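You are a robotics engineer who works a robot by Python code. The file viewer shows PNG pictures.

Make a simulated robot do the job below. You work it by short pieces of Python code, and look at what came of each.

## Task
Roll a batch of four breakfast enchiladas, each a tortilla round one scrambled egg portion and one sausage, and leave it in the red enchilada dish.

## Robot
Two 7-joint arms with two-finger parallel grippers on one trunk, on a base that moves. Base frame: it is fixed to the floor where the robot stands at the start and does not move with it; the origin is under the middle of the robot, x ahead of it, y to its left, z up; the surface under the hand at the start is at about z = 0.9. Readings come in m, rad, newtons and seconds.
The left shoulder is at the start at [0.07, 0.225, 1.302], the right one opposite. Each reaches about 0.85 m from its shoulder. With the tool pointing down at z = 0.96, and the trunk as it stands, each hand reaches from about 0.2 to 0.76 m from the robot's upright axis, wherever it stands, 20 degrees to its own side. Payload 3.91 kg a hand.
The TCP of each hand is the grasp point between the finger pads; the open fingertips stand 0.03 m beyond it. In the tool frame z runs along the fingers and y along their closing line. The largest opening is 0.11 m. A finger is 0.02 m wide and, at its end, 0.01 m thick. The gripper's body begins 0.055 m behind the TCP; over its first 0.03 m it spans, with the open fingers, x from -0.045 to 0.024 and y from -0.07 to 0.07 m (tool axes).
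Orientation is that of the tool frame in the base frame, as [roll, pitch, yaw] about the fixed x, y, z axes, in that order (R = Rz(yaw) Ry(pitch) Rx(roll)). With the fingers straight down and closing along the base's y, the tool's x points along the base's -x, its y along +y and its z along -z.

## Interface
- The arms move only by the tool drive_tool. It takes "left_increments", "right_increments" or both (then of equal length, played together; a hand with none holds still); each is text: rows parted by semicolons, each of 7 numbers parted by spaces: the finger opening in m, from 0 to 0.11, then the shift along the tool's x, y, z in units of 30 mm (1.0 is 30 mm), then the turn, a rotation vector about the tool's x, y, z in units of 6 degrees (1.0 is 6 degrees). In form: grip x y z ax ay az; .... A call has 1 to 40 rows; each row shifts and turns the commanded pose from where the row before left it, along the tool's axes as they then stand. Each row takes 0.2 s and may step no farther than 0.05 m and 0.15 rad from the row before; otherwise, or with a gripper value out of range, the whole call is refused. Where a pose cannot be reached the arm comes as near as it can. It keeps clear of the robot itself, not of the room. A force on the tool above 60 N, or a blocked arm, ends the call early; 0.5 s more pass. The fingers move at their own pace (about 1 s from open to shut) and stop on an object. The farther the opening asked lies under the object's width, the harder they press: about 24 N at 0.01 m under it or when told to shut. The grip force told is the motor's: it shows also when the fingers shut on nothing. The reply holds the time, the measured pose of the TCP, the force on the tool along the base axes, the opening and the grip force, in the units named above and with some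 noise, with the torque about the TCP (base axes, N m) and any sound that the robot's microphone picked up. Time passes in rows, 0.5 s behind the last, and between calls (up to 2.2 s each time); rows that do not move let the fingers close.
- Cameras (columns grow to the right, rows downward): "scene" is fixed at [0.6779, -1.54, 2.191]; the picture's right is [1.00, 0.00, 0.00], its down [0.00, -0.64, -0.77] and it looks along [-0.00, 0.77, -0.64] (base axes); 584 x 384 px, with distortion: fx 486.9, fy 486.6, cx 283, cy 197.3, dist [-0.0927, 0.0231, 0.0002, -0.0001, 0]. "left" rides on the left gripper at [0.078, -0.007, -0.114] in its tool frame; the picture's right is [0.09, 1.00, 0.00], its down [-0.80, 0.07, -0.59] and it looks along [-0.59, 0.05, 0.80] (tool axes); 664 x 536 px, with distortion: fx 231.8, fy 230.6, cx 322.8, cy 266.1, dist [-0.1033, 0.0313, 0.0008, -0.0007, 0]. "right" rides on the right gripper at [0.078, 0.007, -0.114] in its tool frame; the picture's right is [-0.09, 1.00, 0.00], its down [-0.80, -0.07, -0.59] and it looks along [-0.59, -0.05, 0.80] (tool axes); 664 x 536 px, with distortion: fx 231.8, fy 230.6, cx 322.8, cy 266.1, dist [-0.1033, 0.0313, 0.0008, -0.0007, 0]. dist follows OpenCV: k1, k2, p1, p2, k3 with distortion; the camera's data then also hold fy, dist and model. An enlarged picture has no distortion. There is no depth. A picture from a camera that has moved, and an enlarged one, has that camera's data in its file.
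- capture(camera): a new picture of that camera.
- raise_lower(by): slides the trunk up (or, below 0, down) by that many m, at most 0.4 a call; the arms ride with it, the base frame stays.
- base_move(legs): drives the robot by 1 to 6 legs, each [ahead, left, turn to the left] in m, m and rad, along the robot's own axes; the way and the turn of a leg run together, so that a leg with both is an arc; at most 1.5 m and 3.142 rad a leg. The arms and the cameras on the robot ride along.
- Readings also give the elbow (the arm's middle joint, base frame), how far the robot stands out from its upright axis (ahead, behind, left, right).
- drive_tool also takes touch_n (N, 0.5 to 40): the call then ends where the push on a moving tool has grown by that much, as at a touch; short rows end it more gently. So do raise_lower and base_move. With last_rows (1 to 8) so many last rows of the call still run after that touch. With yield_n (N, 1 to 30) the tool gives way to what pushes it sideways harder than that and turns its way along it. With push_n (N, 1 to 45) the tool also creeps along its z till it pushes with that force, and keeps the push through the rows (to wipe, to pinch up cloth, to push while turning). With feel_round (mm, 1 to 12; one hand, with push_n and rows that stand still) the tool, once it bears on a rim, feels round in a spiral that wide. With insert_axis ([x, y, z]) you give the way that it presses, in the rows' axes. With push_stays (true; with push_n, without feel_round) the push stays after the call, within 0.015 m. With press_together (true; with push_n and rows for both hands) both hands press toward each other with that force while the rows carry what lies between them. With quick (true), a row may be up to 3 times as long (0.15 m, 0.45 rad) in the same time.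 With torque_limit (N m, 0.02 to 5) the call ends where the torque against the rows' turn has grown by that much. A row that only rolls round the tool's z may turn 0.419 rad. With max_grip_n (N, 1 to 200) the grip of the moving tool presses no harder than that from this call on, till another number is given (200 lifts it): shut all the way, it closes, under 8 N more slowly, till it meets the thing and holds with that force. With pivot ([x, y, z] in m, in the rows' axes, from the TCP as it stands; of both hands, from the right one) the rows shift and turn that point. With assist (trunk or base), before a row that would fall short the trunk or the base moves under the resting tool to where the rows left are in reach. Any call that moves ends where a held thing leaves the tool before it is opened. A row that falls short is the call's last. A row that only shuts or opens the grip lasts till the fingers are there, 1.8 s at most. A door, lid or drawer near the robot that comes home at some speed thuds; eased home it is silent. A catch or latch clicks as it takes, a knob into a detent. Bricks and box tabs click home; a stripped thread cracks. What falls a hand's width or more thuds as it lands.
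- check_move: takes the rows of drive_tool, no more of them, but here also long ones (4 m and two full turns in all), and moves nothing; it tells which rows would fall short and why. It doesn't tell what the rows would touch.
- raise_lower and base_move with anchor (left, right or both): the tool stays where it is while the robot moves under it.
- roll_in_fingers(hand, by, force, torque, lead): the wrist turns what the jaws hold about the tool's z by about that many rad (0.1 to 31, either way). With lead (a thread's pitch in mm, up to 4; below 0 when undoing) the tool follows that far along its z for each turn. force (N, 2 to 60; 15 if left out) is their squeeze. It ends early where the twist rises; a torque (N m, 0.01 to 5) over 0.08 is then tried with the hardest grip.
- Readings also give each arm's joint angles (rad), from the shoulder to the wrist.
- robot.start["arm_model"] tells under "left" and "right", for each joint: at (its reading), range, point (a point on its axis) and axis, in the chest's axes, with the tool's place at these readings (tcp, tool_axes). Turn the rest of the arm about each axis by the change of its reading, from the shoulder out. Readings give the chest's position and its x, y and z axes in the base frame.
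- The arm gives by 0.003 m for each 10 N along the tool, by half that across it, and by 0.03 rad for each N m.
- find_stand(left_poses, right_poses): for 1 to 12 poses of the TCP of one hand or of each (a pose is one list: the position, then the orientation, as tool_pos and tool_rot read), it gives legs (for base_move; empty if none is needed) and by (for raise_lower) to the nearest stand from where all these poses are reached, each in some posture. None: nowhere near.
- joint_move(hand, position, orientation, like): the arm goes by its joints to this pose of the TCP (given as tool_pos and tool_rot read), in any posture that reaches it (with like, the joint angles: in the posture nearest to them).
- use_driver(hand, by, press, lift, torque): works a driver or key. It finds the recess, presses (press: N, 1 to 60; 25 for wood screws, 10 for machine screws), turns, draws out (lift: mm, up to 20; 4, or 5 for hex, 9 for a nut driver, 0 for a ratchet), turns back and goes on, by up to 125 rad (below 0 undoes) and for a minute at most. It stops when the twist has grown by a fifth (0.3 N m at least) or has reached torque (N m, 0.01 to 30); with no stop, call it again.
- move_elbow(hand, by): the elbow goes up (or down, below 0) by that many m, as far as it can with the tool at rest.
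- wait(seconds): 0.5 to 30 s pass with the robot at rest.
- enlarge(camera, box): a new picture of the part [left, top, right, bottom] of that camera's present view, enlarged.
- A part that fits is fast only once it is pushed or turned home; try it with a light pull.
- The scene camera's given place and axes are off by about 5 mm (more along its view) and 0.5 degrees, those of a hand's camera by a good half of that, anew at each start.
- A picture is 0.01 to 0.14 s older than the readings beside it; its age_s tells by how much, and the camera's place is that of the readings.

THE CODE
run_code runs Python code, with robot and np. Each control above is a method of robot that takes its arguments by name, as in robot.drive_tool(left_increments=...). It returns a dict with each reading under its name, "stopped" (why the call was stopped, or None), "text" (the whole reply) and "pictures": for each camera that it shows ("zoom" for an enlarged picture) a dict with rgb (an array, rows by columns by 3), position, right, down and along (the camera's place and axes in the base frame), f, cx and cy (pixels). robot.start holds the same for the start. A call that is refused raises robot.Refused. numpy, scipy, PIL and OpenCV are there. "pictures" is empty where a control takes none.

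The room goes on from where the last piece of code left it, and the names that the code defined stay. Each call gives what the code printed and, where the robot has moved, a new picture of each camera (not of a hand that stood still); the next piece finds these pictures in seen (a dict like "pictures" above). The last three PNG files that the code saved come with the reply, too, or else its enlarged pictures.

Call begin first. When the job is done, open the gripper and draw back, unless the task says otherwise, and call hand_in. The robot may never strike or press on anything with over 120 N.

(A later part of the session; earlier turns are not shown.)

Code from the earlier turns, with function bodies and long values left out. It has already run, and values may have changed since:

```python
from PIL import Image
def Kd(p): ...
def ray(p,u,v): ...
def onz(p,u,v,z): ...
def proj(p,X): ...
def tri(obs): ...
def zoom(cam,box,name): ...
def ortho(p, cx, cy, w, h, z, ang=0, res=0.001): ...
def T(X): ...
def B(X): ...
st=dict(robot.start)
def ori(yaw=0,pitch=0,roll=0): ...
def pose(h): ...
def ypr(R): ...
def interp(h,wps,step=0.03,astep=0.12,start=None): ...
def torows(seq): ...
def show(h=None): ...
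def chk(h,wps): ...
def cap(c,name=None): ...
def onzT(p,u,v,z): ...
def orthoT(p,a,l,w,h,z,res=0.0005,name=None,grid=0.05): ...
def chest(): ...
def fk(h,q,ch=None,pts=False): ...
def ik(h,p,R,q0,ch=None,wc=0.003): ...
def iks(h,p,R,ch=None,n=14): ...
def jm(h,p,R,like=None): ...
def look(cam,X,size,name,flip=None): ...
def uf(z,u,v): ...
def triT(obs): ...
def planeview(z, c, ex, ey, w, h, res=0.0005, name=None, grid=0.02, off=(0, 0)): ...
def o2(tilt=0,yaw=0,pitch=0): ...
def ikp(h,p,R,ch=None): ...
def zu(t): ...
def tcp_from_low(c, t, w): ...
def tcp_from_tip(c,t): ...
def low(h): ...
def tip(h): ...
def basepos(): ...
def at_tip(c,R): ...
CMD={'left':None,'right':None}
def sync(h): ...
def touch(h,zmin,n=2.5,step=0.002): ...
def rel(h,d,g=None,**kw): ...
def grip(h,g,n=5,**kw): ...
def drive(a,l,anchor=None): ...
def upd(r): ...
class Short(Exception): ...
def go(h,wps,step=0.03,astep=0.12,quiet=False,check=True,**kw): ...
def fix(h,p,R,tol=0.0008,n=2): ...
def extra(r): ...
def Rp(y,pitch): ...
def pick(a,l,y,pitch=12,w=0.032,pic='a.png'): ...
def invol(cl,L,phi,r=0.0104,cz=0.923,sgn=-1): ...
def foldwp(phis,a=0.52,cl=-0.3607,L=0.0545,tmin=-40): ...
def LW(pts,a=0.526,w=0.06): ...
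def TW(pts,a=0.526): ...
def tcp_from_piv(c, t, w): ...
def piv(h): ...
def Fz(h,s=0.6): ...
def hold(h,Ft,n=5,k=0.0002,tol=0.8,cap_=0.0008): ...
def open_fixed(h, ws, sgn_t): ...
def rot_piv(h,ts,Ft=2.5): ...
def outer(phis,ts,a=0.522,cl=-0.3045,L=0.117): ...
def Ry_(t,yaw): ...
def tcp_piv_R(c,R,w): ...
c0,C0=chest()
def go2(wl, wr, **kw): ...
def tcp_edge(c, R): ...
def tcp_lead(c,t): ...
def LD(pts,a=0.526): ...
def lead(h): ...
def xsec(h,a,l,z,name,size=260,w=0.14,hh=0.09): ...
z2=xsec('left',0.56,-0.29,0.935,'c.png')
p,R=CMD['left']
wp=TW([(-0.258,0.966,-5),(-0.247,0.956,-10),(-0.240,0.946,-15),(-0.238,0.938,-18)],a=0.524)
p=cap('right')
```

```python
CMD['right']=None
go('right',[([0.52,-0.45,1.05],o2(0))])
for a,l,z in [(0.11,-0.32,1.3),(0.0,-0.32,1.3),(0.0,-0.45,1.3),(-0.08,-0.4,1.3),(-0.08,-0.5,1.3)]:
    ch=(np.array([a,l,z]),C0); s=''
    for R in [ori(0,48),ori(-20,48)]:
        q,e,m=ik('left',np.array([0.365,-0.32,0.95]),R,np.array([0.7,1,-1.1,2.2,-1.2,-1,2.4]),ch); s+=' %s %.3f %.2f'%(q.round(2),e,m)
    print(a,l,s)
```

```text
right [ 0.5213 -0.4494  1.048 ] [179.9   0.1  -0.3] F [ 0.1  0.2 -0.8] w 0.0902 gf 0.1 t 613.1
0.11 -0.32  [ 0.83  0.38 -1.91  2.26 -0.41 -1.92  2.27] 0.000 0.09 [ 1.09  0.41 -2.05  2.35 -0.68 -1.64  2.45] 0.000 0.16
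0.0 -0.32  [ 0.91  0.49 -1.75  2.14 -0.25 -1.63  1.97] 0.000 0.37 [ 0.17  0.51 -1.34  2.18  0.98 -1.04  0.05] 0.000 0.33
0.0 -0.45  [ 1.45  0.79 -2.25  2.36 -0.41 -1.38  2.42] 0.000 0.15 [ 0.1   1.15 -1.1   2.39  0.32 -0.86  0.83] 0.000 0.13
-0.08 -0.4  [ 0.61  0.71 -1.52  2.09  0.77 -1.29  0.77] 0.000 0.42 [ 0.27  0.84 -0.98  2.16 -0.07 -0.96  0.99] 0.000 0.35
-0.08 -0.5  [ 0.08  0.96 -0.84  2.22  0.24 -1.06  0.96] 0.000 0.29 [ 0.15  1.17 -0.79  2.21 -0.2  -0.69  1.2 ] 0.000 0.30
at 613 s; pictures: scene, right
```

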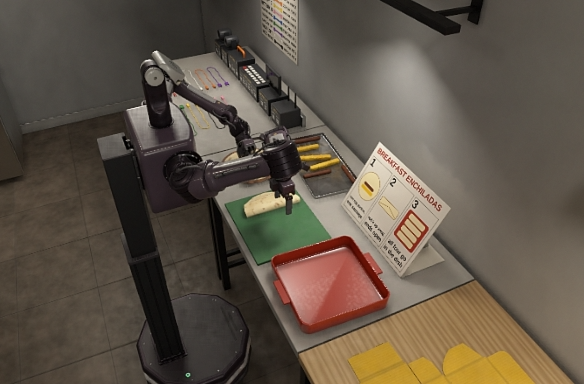

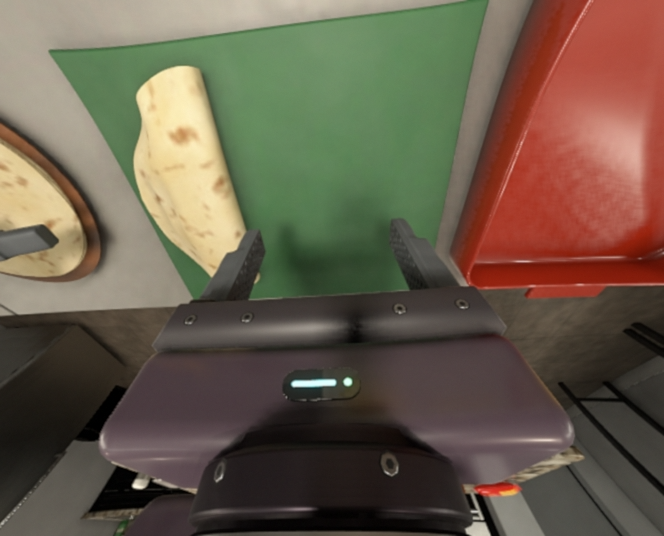

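```python
CMD['left']=None
go('left',[([0.53,-0.10,1.06],o2(-20),0.11),([0.55,-0.08,1.08],o2(0))],max_grip_n=200)
drive(-0.03,-0.38)
p,_=pose('left')
go('left',[(p,ori(-90)),([0.42,-0.2,1.06],ori(0,10))],astep=0.14)
go('left',[([0.38,-0.3,1.02],ori(0,35)),([0.365,-0.32,0.955],ori(0,48))])
print(st['left_joint angles'])
look('left',[0.45,-0.31,0.93],150,'a.png');
```

```text
left [ 0.5501 -0.0791  1.0791] [179.9   0.1  -0. ] F [-0.2 -0.2 -0.9] w 0.11 gf 0.2 t 616.8
None [] (array([-0.0302, -0.3783]), 0.008000000000000007)
left [ 0.4115 -0.1416  1.0815] [179.8   0.1  -0.1] F [1.1 0.6 0.2] w 0.11 gf 0.0 t 618.8
right [ 0.3812 -0.5121  1.049 ] [179.9  -0.   -0.3] F [-0.2  0.8  1. ] w 0.0902 gf 0.2 t 618.8
left [ 0.4194 -0.1982  1.0604] [-0.  10.  -0.1] F [-0.5 -0.6 -0.4] w 0.11 gf 0.1 t 625.2
Traceback (most recent call last):
  File "code92", line 7, in <module>
    go('left',[([0.38,-0.3,1.02],ori(0,35)),([0.365,-0.32,0.955],ori(0,48))])
    ~~^^^^^^^^^^^^^^^^^^^^^^^^^^^^^^^^^^^^^^^^^^^^^^^^^^^^^^^^^^^^^^^^^^^^^^^
  File "code38", line 20, in go
    CMD[h]=seq[i][:2]; raise Short(c)
                       ^^^^^^^^^^^^^^
Short: left hand would fall short: row 3, 4, 5, 6 (row 3: joint 5, 7 at its end (1 is at the shoulder); short by 0.028 m and 0.105 rad; another posture of the arm reaches the last pose; with assist the robot looks for a place from which the rows are in reach)
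at 625 s; pictures: scene, right, left
```

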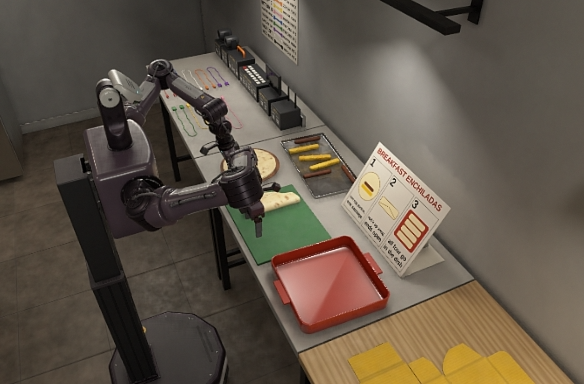

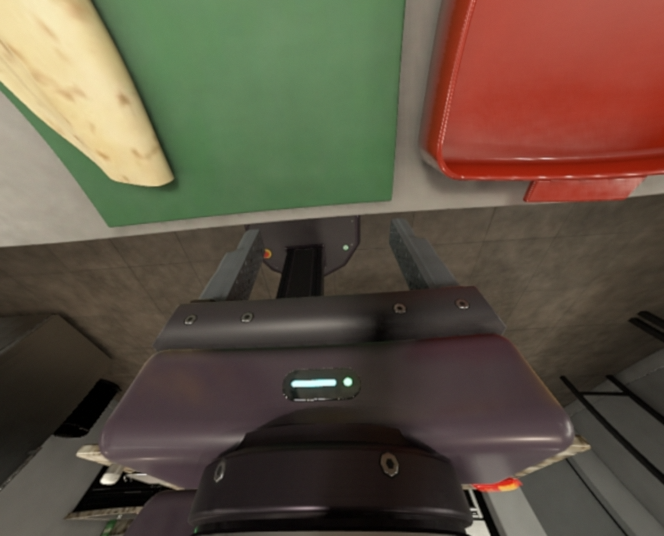

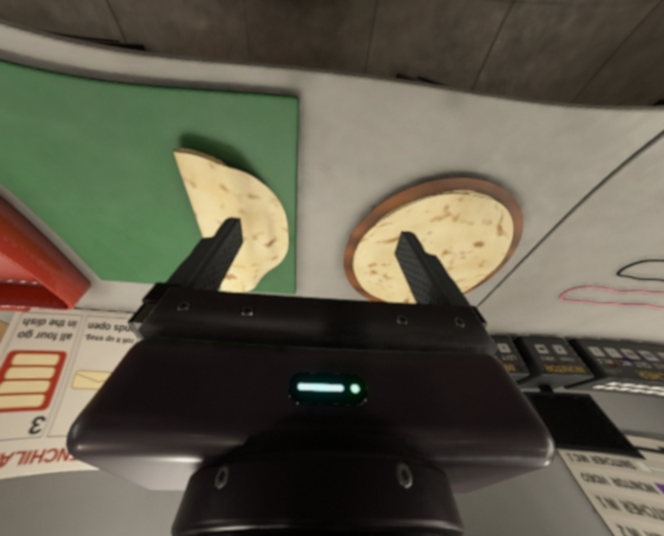

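```python
opts=[[([0.40,-0.2,1.04],ori(-25,48)),([0.365,-0.30,1.0],ori(-20,48)),([0.365,-0.32,0.955],ori(-12,48))],
[([0.40,-0.2,1.04],ori(-30,48)),([0.365,-0.33,1.0],ori(-30,48)),([0.365,-0.36,0.955],ori(-25,48))]]
for o in opts:
    if 'every row' in chk('left',o)['text']:
        go('left',o);print(st['left_joint angles']);look('left',[0.45,-0.31,0.93],150,'a.png');break
```

```text
every row is in reach
left [ 0.3645 -0.319   0.9565] [-11.9  48.2   0. ] F [ 0.6  0.1 -0.7] w 0.11 gf 0.0 t 628.3
[1.346, 0.714, -2.117, 2.281, -0.208, -1.285, 2.046]
at 628 s; pictures: scene, left, a.png
```

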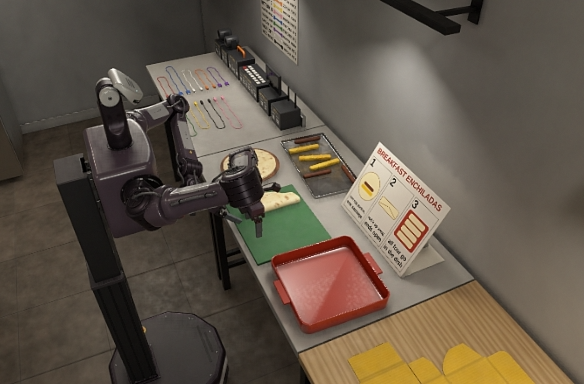

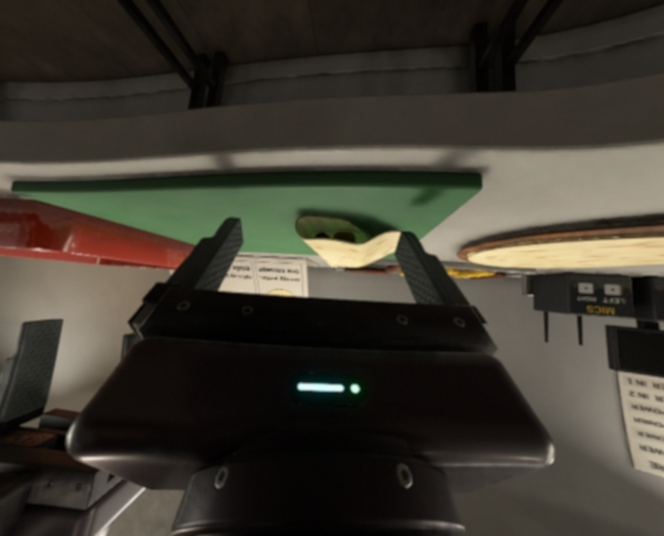

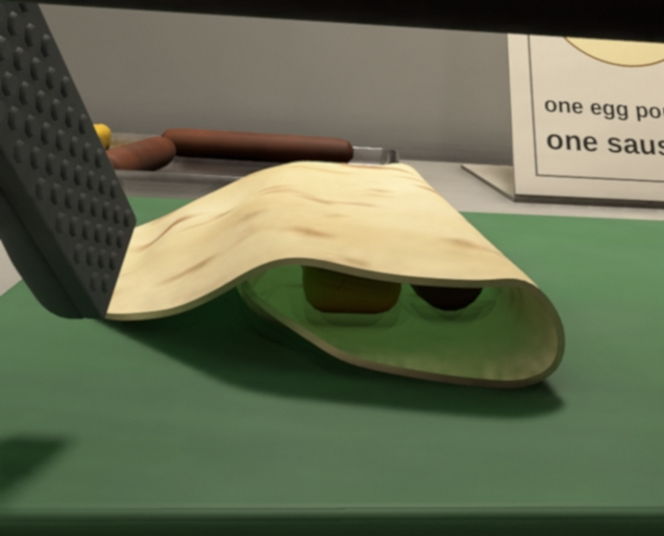

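```python
go('left',[([0.352,-0.318,0.943],ori(-6,58))],step=0.01,astep=0.06)
zz=look('left',[0.45,-0.31,0.93],150,'a.png')
def endview(name,a=0.45,l=-0.31,z=0.935,size=170,h='left',gamma=0.6,w=0.14,hh=0.08):
    zz=dict(look(h,[a,l,z],size,None)); zz['rgb']=(255*(zz['rgb']/255.)**gamma).astype(np.uint8)
    planeview(zz,[a,0,0.9116],[0,-1,0],[0,0,-1],w,hh,0.0002,name,grid=0.01,off=(-l,-(z-0.9116))); return zz
endview('b.png');
```

```text
left [ 0.3525 -0.3174  0.9441] [-5.8 57.7 -0. ] F [-0.5  0.2  0.7] w 0.11 gf 0.1 t 629.4
at 629 s; pictures: scene, left, a.png, b.png
```

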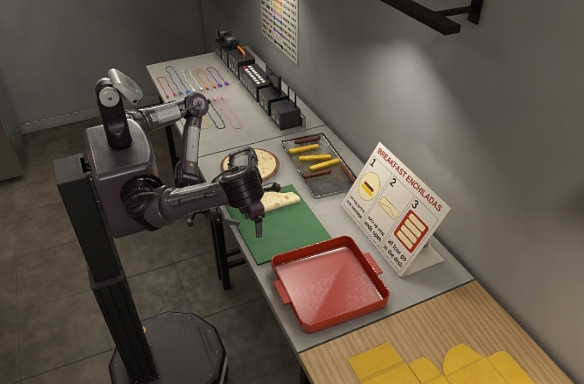

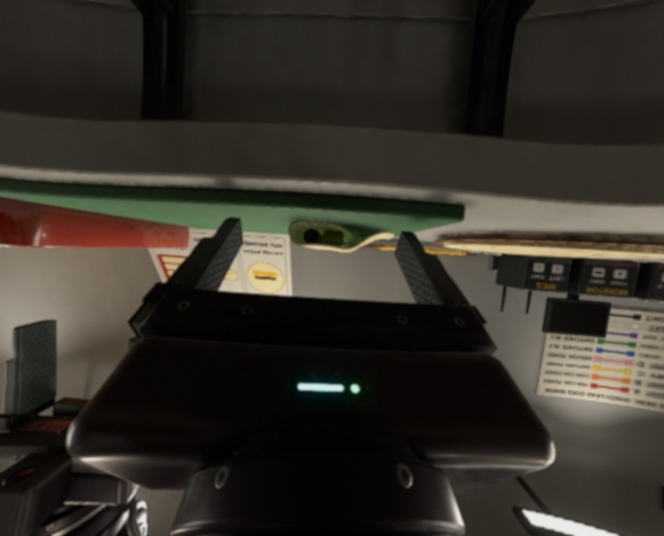

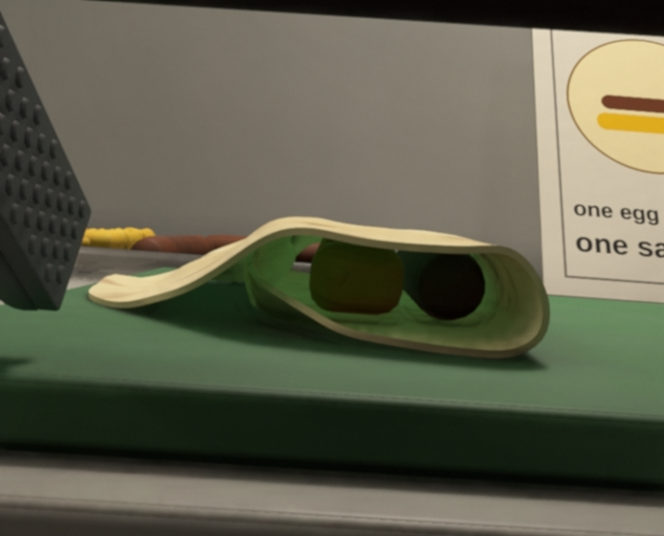

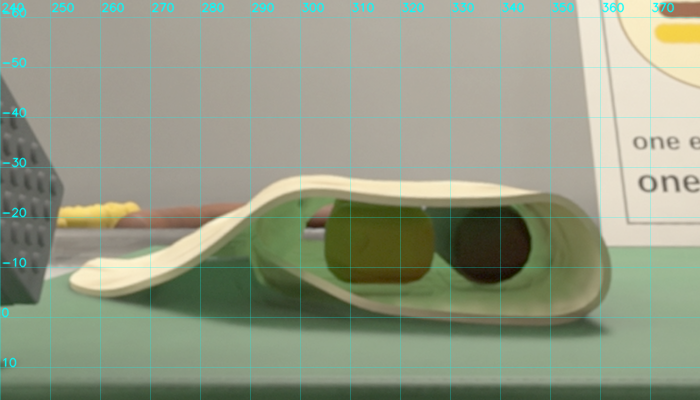

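```python
import inspect
show('left'); show('right'); print(basepos())
endview('a.png',0.42,-0.31,0.93)
```

```text
left [ 0.3525 -0.3174  0.9441] [-5.8 57.7 -0. ] F [-0.5  0.2  0.7] w 0.11 gf 0.1 t 629.4
right [ 0.3818 -0.5129  1.0485] [179.9   0.1  -0.3] F [-0.8  0.  -0.3] w 0.0902 gf 0.0 t 629.4
(array([-0.0301, -0.3782]), 0.008000000000000007)
at 629 s; pictures: a.png
```

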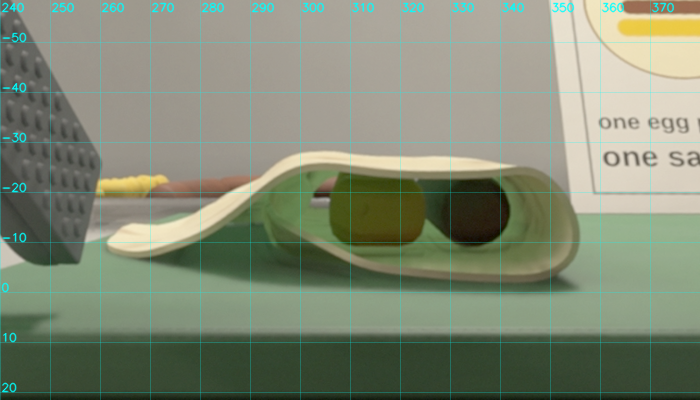

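```python
R=o2(0)
go('right',[(np.array([0.523,-0.40,1.05]),R,0.08,1),(np.array([0.523,-0.318,1.02]),R,0.08,1),(np.array([0.523,-0.318,0.975]),R,0.08,1)])
show('right')
endview('a.png',0.523,-0.31,0.935,size=150)
```

```text
right [ 0.5243 -0.316   0.9757] [179.8   0.1  -0. ] F [-0.  -0.3 -0.2] w 0.0799 gf 0.1 t 632.9
right [ 0.5243 -0.316   0.9757] [179.8   0.1  -0. ] F [-0.  -0.3 -0.2] w 0.0799 gf 0.1 t 632.9
at 633 s; pictures: scene, right, a.png
```

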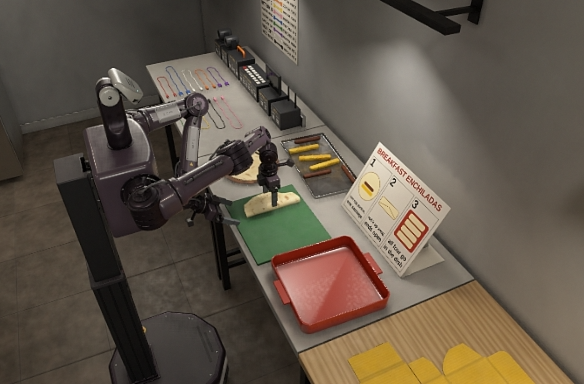

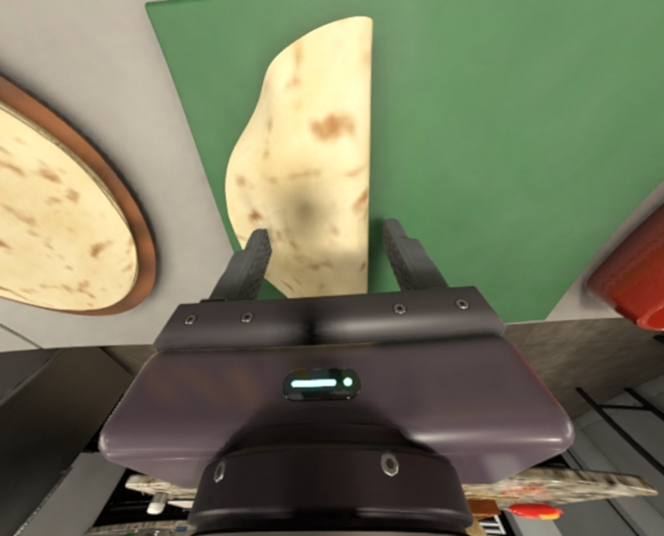

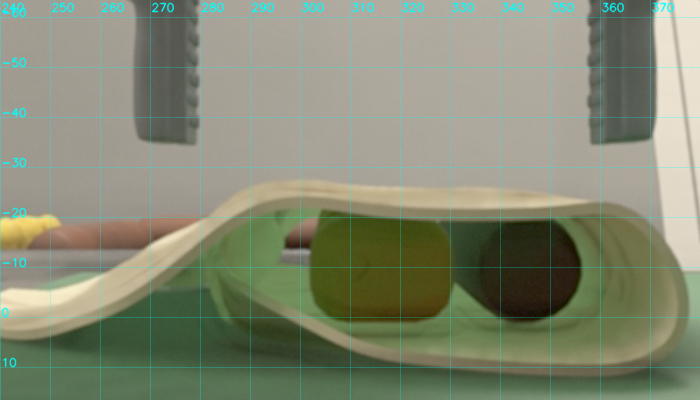

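```python
go('right',[(np.array([0.523,-0.319,0.960]),R,0.08,4)],step=0.004)
endview('a.png',0.523,-0.31,0.935,size=150,w=0.17)
go('right',[(np.array([0.523,-0.319,0.951]),R,0.08,4)],step=0.003)
endview('b.png',0.523,-0.31,0.935,size=150,w=0.17)
```

```text
right [ 0.5242 -0.3196  0.9598] [179.8   0.1   0.1] F [0.1 0.6 1.3] w 0.0799 gf 0.0 t 634.1
right [ 0.5238 -0.3173  0.9517] [179.8   0.1  -0. ] F [-0.5 -0.1  0.5] w 0.0799 gf 0.0 t 635.2
at 635 s; pictures: scene, right, a.png, b.png
```

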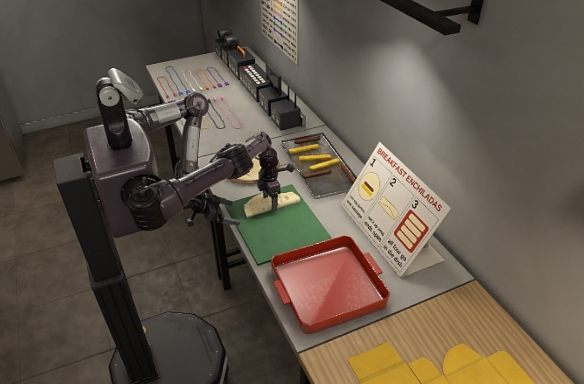

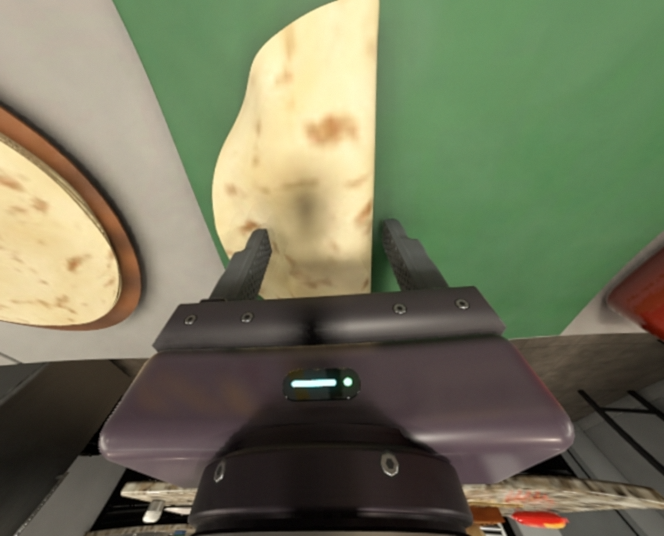

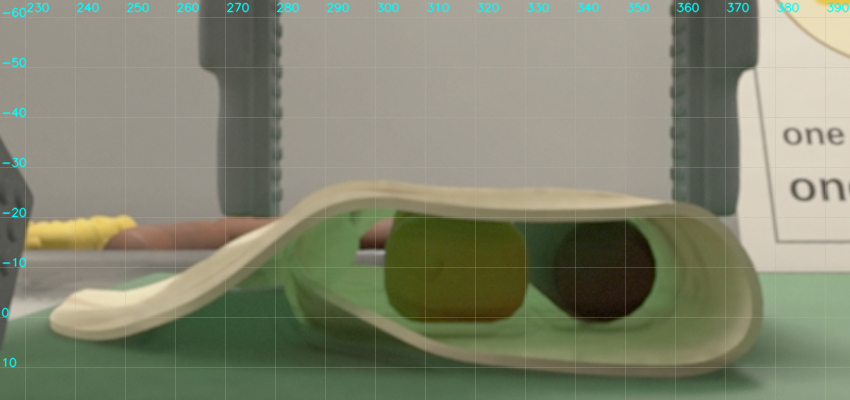

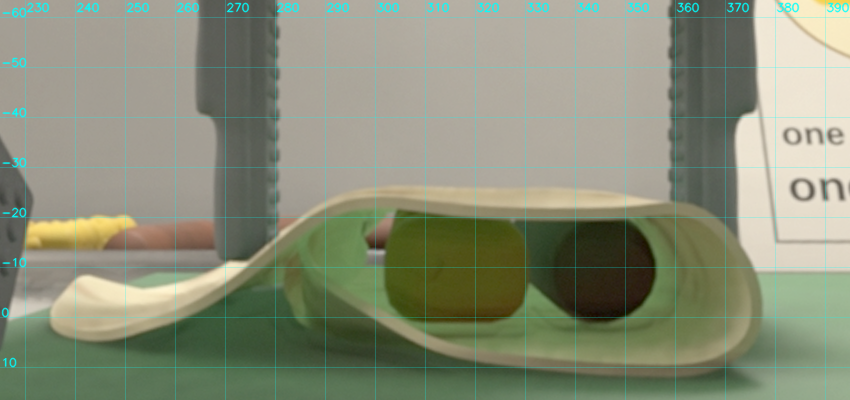

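```python
go('right',[(np.array([0.523,-0.319,0.949]),R,0.08,2),(np.array([0.523,-0.320,0.949]),R,0.074,3),(np.array([0.523,-0.321,0.949]),R,0.068,3)],step=0.003)
endview('a.png',0.523,-0.31,0.935,size=150,w=0.17)
go('right',[(np.array([0.523,-0.322,0.9485]),R,0.064,3),(np.array([0.523,-0.322,0.9485]),R,0.060,3)],step=0.003)
endview('b.png',0.523,-0.31,0.935,size=150,w=0.17)
```

```text
right [ 0.5235 -0.3183  0.9483] [179.8   0.2   0.1] F [0.5 0.3 0.2] w 0.0679 gf 0.8 t 637.9
right [ 0.5228 -0.3204  0.9492] [179.8  -0.1   0.3] F [-0.3  1.   0.9] w 0.0604 gf 0.5 t 644.4
at 644 s; pictures: scene, right, a.png, b.png
```

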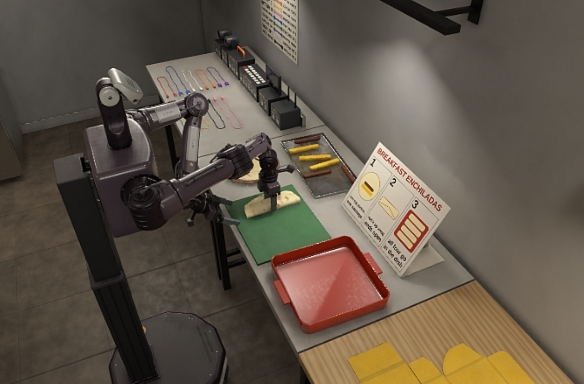

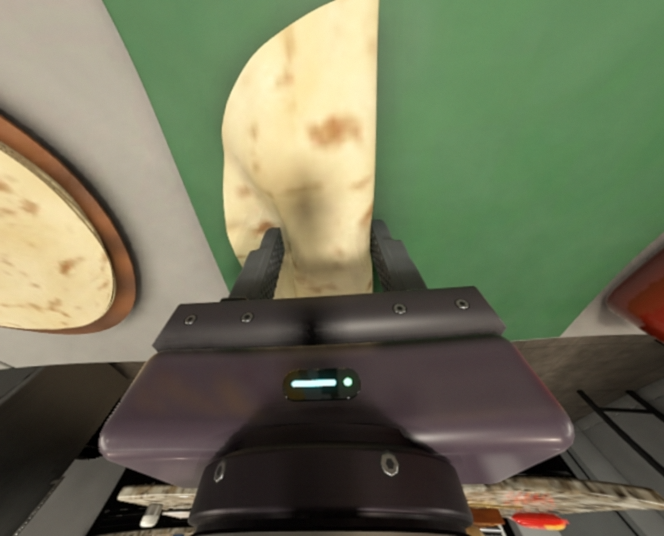

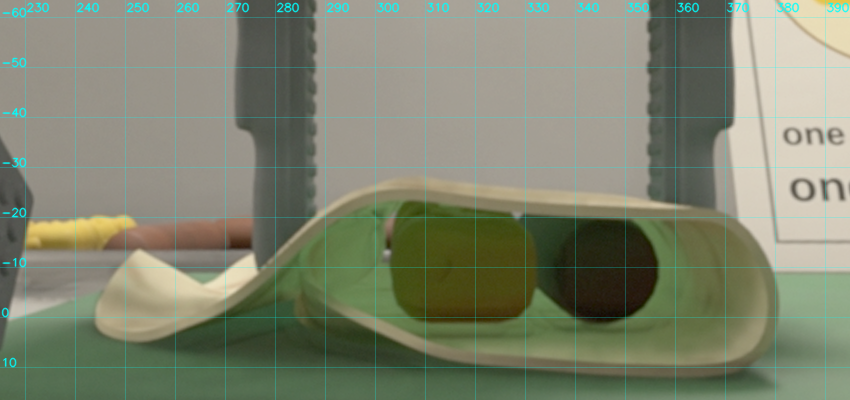

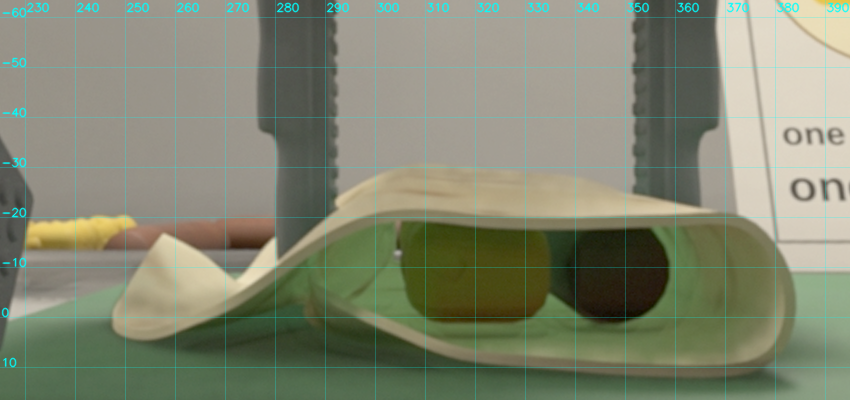

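```python
grip('right',0.0,n=10,max_grip_n=5)
show('right')
endview('a.png',0.523,-0.31,0.935,size=150,w=0.17)
```

```text
right [ 0.5227 -0.3206  0.9497] [179.9  -0.   -0.1] F [ 0.9 -0.2  1.8] w 0.0513 gf 5.2 t 647.8
right [ 0.5227 -0.3206  0.9497] [179.9  -0.   -0.1] F [ 0.9 -0.2  1.8] w 0.0513 gf 5.2 t 647.8
at 648 s; pictures: scene, right, a.png
```

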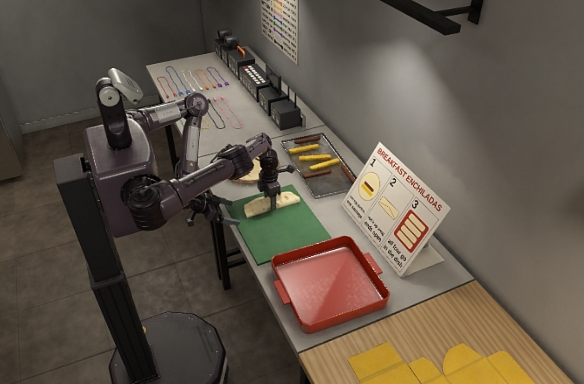

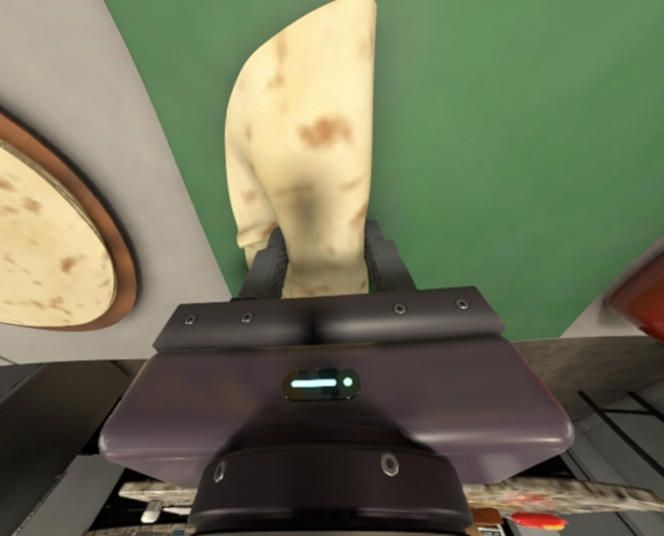

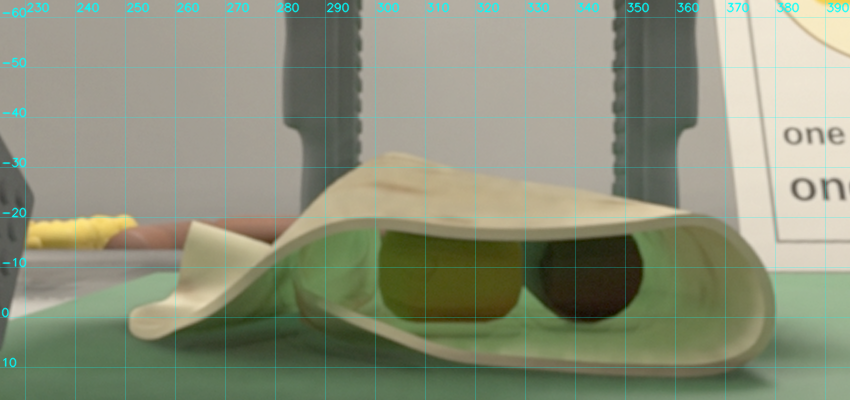

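```python
go('right',[(np.array([0.523,-0.322,0.962]),R,0.0,5)],step=0.003)
endview('a.png',0.523,-0.31,0.94,size=170,w=0.17,hh=0.1)
go('right',[(np.array([0.523,-0.322,0.985]),R,0.0,6)],step=0.004)
endview('b.png',0.523,-0.31,0.95,size=190,w=0.17,hh=0.12)
```

```text
right [ 0.524  -0.3204  0.9618] [179.9  -0.    0. ] F [ 0.7  0.  -1.1] w 0.0512 gf 4.7 t 649.3
right [ 0.5226 -0.3204  0.9849] [179.9   0.1   0. ] F [-0.1  0.9 -1.9] w 0.0512 gf 4.9 t 650.7
at 651 s; pictures: scene, right, a.png, b.png
```

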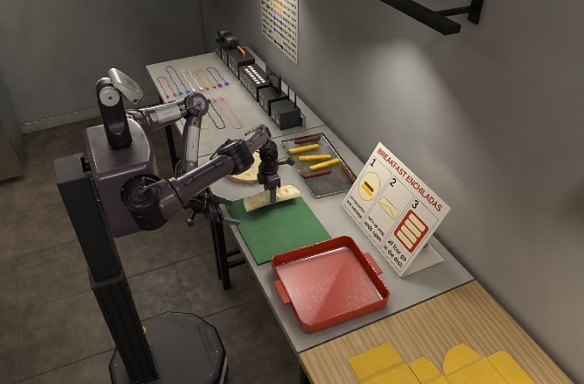

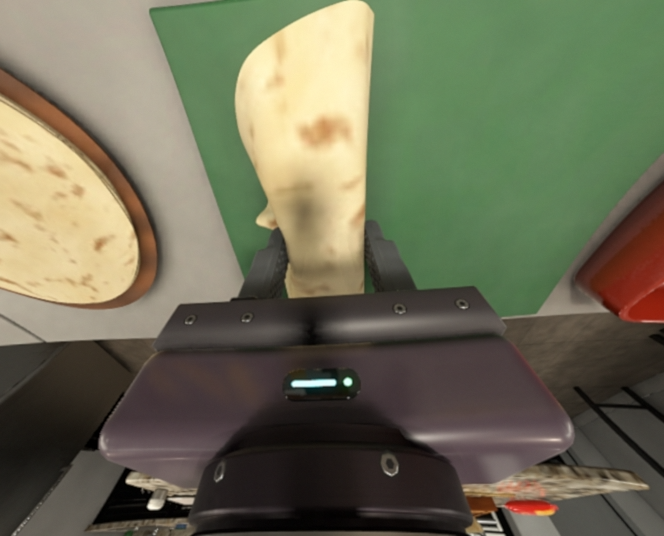

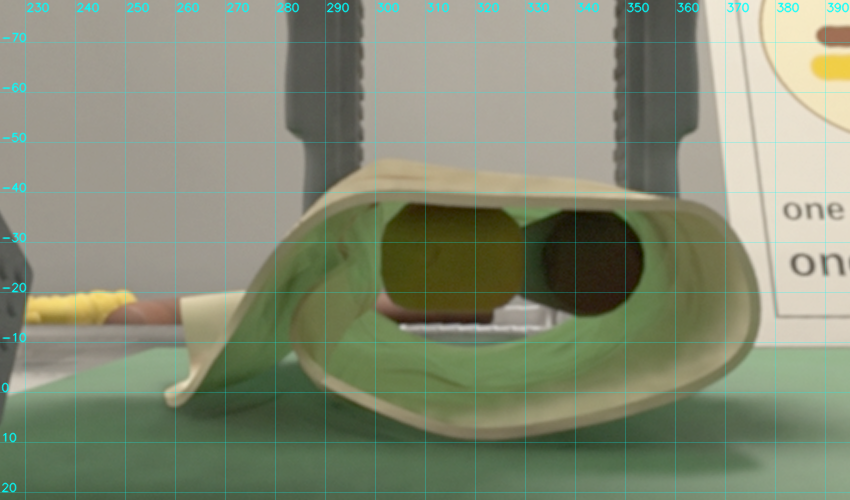

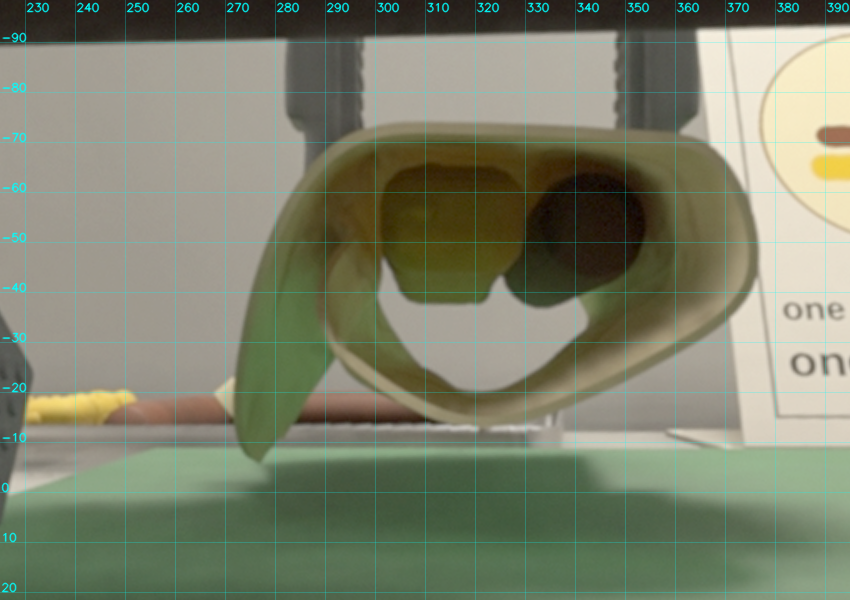

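```python
def TG(pts,a=0.523,g=0.0,n=3):
    return [(tcp_from_tip(np.array([a,l,z]),t),o2(t),g,n) for l,z,t in pts]
print(TG([(-0.36,0.975,-20)])[0][0])
go('right',TG([(-0.33,0.975,0),(-0.365,0.975,-20)]),step=0.008,astep=0.06)
endview('a.png',0.523,-0.34,0.95,size=190,w=0.17,hh=0.12)
go('right',TG([(-0.362,0.960,-20),(-0.352,0.951,-20)]),step=0.004,astep=0.06)
endview('b.png',0.523,-0.34,0.95,size=190,w=0.17,hh=0.12)
```

```text
[ 0.523  -0.3497  1.0032]
Traceback (most recent call last):
  File "code101", line 5, in <module>
    go('right',TG([(-0.33,0.975,0),(-0.365,0.975,-20)]),step=0.008,astep=0.06)
    ~~^^^^^^^^^^^^^^^^^^^^^^^^^^^^^^^^^^^^^^^^^^^^^^^^^^^^^^^^^^^^^^^^^^^^^^^^
  File "code38", line 20, in go
    CMD[h]=seq[i][:2]; raise Short(c)
                       ^^^^^^^^^^^^^^
Short: right hand would fall short: row 8, 9 (row 8: the arm would meet the robot's body; short by 0.004 m and 0.052 rad; the last pose is in reach with the trunk moved by 0.05 m; with assist the robot looks for a place from which the rows are in reach)
at 651 s; pictures: scene
```

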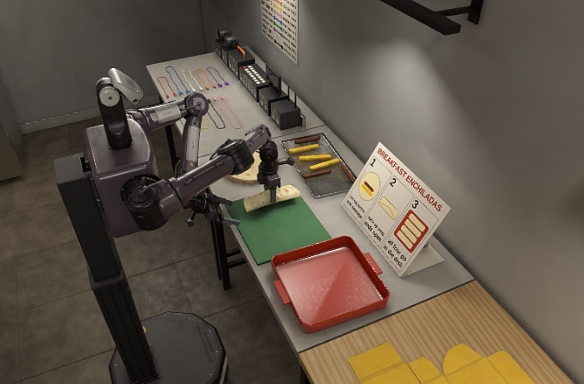

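```python
for l0,t in [(-0.365,-14),(-0.40,-18),(-0.42,-20),(-0.44,-25)]:
    w=TG([(-0.33,0.975,0),(l0,0.975,0),(l0,0.975,t),(l0+0.04,0.935,t),(l0+0.05,0.92,0)])
    print(l0,t,chk('right',w))
print(st['left'].keys() if isinstance(st.get('left'),dict) else st.keys())
```

```text
right hand would fall short: row 10, 11, 12 (row 10: the arm would meet the robot's body; short by 0.009 m and 0.0 rad; another posture of the arm reaches the last pose; with assist the robot looks for a place from which the rows are in reach)
-0.365 -14 {'stopped': None, 'text': "right hand would fall short: row 10, 11, 12 (row 10: the arm would meet the robot's body; short by 0.009 m and 0.0 rad; another posture of the arm reaches the last pose; with assist the robot looks for a place from which the rows are in reach)", 'right hand would fall short': "row 10, 11, 12 (row 10: the arm would meet the robot's body; short by 0.009 m and 0.0 rad; another posture of the arm reaches the last pose; with assist the robot looks for a place from which the rows are in reach)", 'pictures': {}}
right hand would fall short: row 11, 12 (row 11: the arm would meet the robot's body; short by 0.013 m and 0.0 rad; another posture of the arm reaches the last pose; with assist the robot looks for a place from which the rows are in reach)
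-0.4 -18 {'stopped': None, 'text': "right hand would fall short: row 11, 12 (row 11: the arm would meet the robot's body; short by 0.013 m and 0.0 rad; another posture of the arm reaches the last pose; with assist the robot looks for a place from which the rows are in reach)", 'right hand would fall short': "row 11, 12 (row 11: the arm would meet the robot's body; short by 0.013 m and 0.0 rad; another posture of the arm reaches the last pose; with assist the robot looks for a place from which the rows are in reach)", 'pictures': {}}
right hand would fall short: row 12 (row 12: the arm would meet the robot's body; short by 0.019 m and 0.0 rad; another posture of the arm reaches the last pose; with assist the robot looks for a place from which the rows are in reach)
-0.42 -20 {'stopped': None, 'text': "right hand would fall short: row 12 (row 12: the arm would meet the robot's body; short by 0.019 m and 0.0 rad; another posture of the arm reaches the last pose; with assist the robot looks for a place from which the rows are in reach)", 'right hand would fall short': "row 12 (row 12: the arm would meet the robot's body; short by 0.019 m and 0.0 rad; another posture of the arm reaches the last pose; with assist the robot looks for a place from which the rows are in reach)", 'pictures': {}}
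right hand would fall short: row 11, 12 (row 11: the arm would meet the robot's body; short by 0.013 m and 0.0 rad; another posture of the arm reaches the last pose; with assist the robot looks for a place from which the rows are in reach)
-0.44 -25 {'stopped': None, 'text': "right hand would fall short: row 11, 12 (row 11: the arm would meet the robot's body; short by 0.013 m and 0.0 rad; another posture of the arm reaches the last pose; with assist the robot looks for a place from which the rows are in reach)", 'right hand would fall short': "row 11, 12 (row 11: the arm would meet the robot's body; short by 0.013 m and 0.0 rad; another posture of the arm reaches the last pose; with assist the robot looks for a place from which the rows are in reach)", 'pictures': {}}
dict_keys(['stopped', 'text', 'clock', 'left_tool_pos', 'left_tool_rot', 'left_force', 'left_wrist_torque', 'left_gripper_width', 'left_gripper_force', 'left_joint angles', 'left_elbow', 'right_tool_pos', 'right_tool_rot', 'right_force', 'right_wrist_torque', 'right_gripper_width', 'right_gripper_force', 'right_joint angles', 'right_elbow', 'trunk travel left (down, up)', 'robot x, y, heading', 'stands out', 'chest position', 'chest axes', 'pictures', 'arm_model', "right joints allow a turn about the tool's z of", "left joints allow a turn about the tool's z of", 'stopped in row 7 (left hand)', 'left_mean force', 'right_mean force', 'stopped in row 3 (left hand)', 'stopped in row 9 (left hand)', 'stopped in row 11 (left hand)', 'stopped in row 8 (left hand)', 'stopped in row 9 (right hand)', 'stopped in row 5 (right hand)', 'stopped in row 12 (left hand)', 'left hand out of reach, approached as far as the arm can', 'stopped in row 4 (left hand)', 'stopped in row 11 (right hand)', 'stopped in row 6 (left hand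)'])
at 651 s; pictures: scene
```

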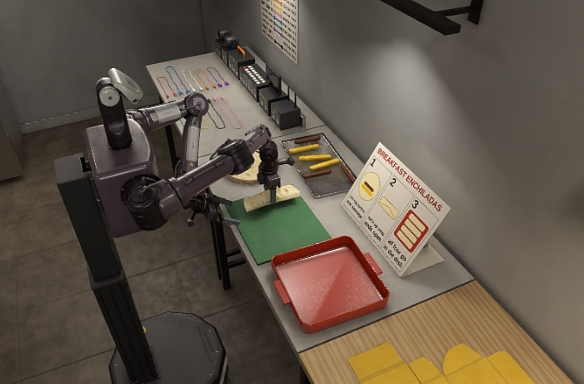

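```python
print(T(st['right_elbow']),T(st['left_elbow']),T(st['chest position']),st['right_joint angles'],st['trunk travel left (down, up)'])
print(CMD['right'][0], pose('right')[0])
for w in [TG([(-0.322,0.92,0)]),TG([(-0.36,0.92,0)]),TG([(-0.36,0.96,0),(-0.36,0.96,-10),(-0.33,0.93,-10)]),TG([(-0.42,0.96,0),(-0.42,0.96,-20),(-0.39,0.93,-20)])]:
    c=chk('right',w)
```

```text
[ 0.3283 -0.5324  1.3427] [ 0.3247 -0.0595  1.2773] [-0.024  -0.3771  1.3012] [1.747, -0.19, -2.154, 0.977, -1.131, 0.476, -0.339] [-0.796, 0.144]
[ 0.523 -0.322  0.985] [ 0.5226 -0.3204  0.9849]
every row is in reach
every row is in reach
right hand would fall short: row 9 (row 9: the arm would meet the robot's body; short by 0.012 m and 0.0 rad; the last pose is in reach with the trunk moved by -0.05 m; with assist the robot looks for a place from which the rows are in reach)
right hand would fall short: row 9 (row 9: the arm would meet the robot's body; short by 0.011 m and 0.0 rad; another posture of the arm reaches the last pose; with assist the robot looks for a place from which the rows are in reach)
at 651 s; pictures: scene
```

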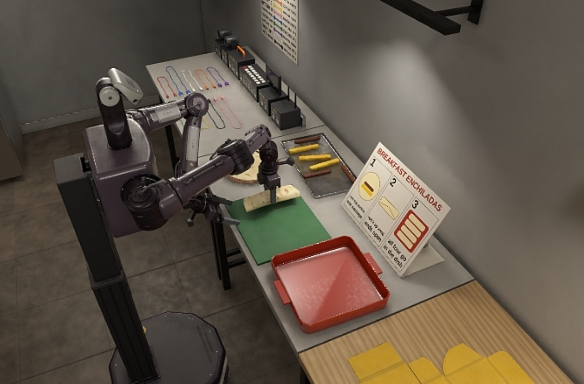

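```python
go('right',TG([(-0.335,0.962,0),(-0.365,0.962,0)]),step=0.008)
go('right',TG([(-0.360,0.951,0),(-0.352,0.946,0)]),step=0.003)
endview('a.png',0.523,-0.34,0.95,size=190,w=0.17,hh=0.12)
go('right',TG([(-0.340,0.940,0)]),step=0.003)
endview('b.png',0.523,-0.34,0.95,size=190,w=0.17,hh=0.12)
```

```text
right [ 0.5224 -0.364   0.9914] [179.9  -0.   -0.1] F [-0.7  0.3 -2.7] w 0.0512 gf 5.0 t 652.7
right [ 0.522  -0.3509  0.9753] [179.9   0.1   0. ] F [ 0.  -1.2 -0.6] w 0.0512 gf 4.7 t 655.0
right [ 0.5239 -0.3403  0.9708] [179.9   0.2   0. ] F [-0.  -0.1 -2.6] w 0.0512 gf 4.9 t 656.2
at 656 s; pictures: scene, right, a.png, b.png
```

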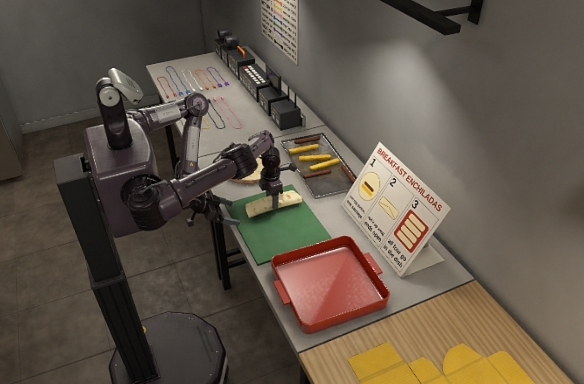

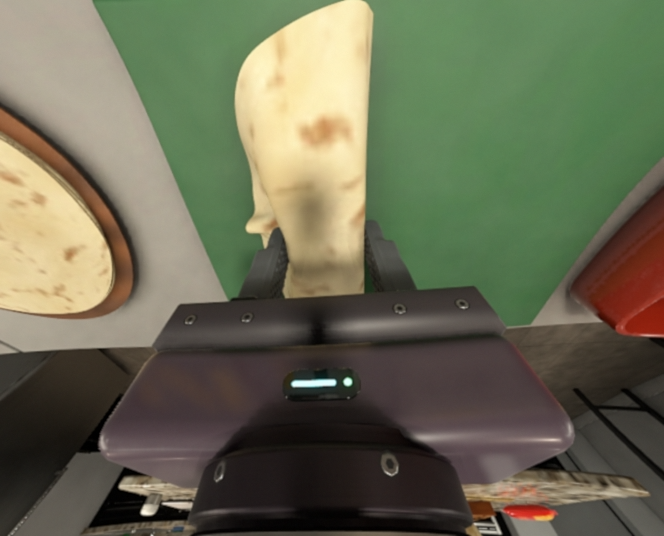

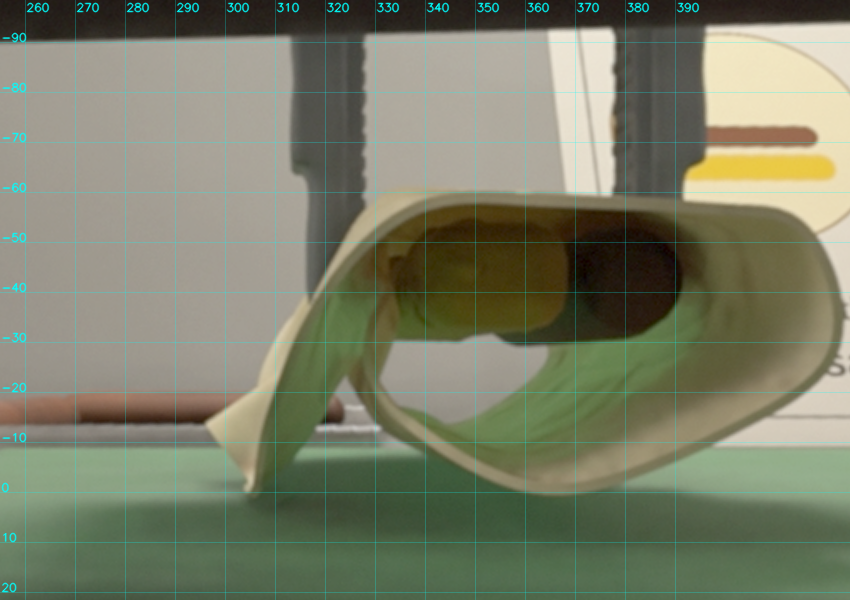

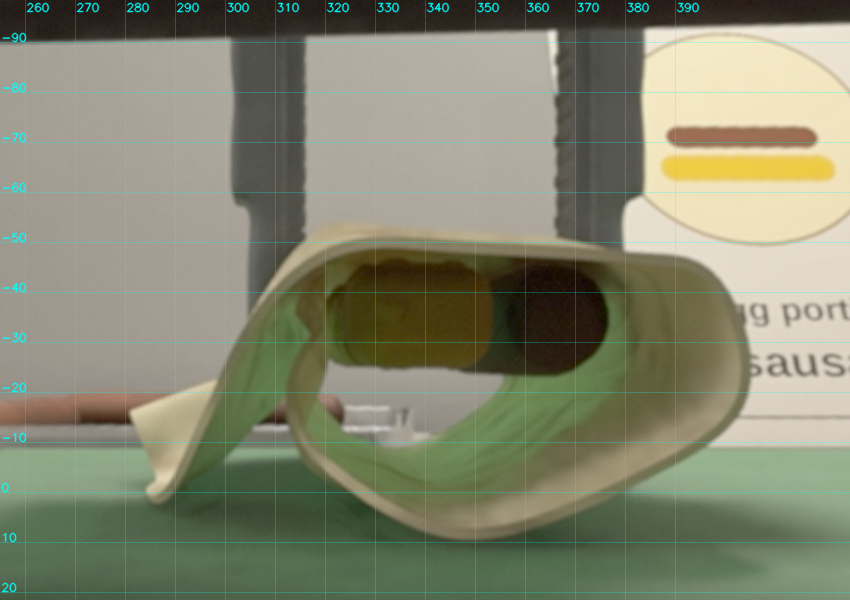

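```python
go('right',TG([(-0.345,0.955,0),(-0.36,0.985,0)]),step=0.006)
print(st["right joints allow a turn about the tool's z of"], st['right_joint angles'])
p=np.array([0.523,-0.36,1.015])
for seq in ([179,135,90,45,0],[-179,-135,-90,-45,0]):
    print(seq); c=chk('right',[(p,ori(y),0.0,1) for y in seq])
```

```text
right [ 0.5233 -0.3583  1.0137] [179.9   0.1  -0.1] F [-0.3 -0.5 -2.1] w 0.0512 gf 4.6 t 658.5
[3.491, -2.967] [1.822, -0.047, -2.103, 1.138, -1.166, 0.447, -0.354]
[179, 135, 90, 45, 0]
every row is in reach
[-179, -135, -90, -45, 0]
right hand would fall short: row 9 (row 9: joint 3, 7 at its end (1 is at the shoulder); short by 0.001 m and 0.052 rad; another posture of the arm reaches the last pose; with assist the robot looks for a place from which the rows are in reach)
at 659 s; pictures: scene, right
```

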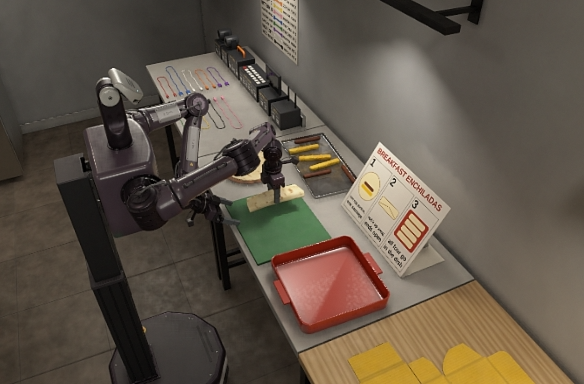

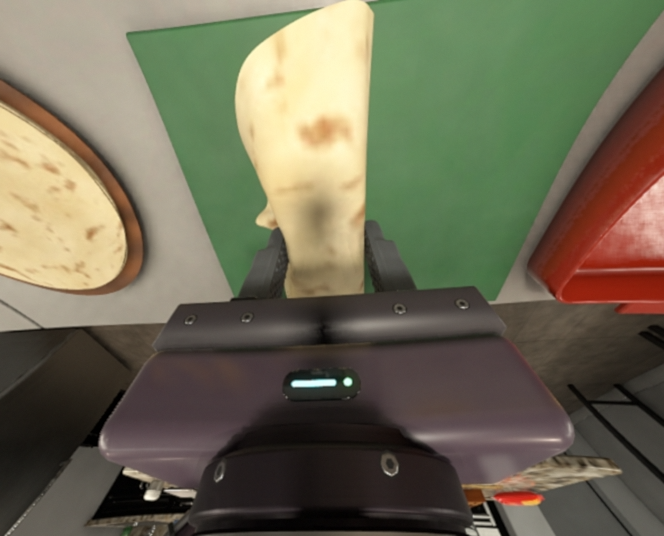

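```python
def o3(t=0,yaw=0): return o2(t,yaw)@np.diag([-1.,-1.,1.])
print(np.round(o3(0)-ori(0),3))
def TG3(pts,a=0.523,g=0.0,n=3,yaw=0):
    return [(tcp_from_tip(np.array([a,l,z]),t),o3(t,yaw),g,n) for l,z,t in pts]
spin=[(p,ori(y),0.0,1) for y in [179,135,90,45,0]]
c=chk('right',spin+TG3([(-0.31,0.985,0),(-0.31,0.98,50),(-0.32,0.945,50),(-0.35,0.93,20),(-0.36,0.92,0)]))
```

```text
[[ 0. -0.  0.]
 [-0.  0.  0.]
 [ 0.  0.  0.]]
every row is in reach
at 659 s; pictures: scene
```

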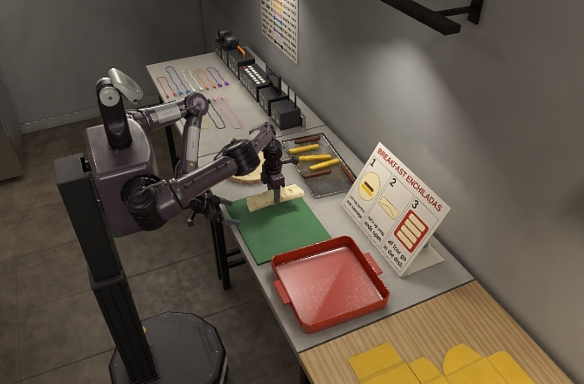

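```python
go('right',spin,astep=0.11)
go('right',TG3([(-0.31,0.985,0),(-0.305,0.975,50)]),step=0.01,astep=0.08)
print(st['right_joint angles'])
endview('a.png',0.523,-0.32,0.955,size=200,w=0.17,hh=0.12)
```

```text
right [ 0.5229 -0.3587  1.0134] [-0.1 -0.2  0. ] F [-0.3  0.7 -1.9] w 0.0517 gf 5.6 t 665.5
right [ 0.522  -0.3262  0.9935] [-0.1  0.1 50.1] F [ 0.2  0.  -1.2] w 0.0513 gf 5.0 t 670.0
[1.342, 0.483, -1.639, 1.374, -0.661, 0.379, 2.534]
at 670 s; pictures: scene, right, a.png
```

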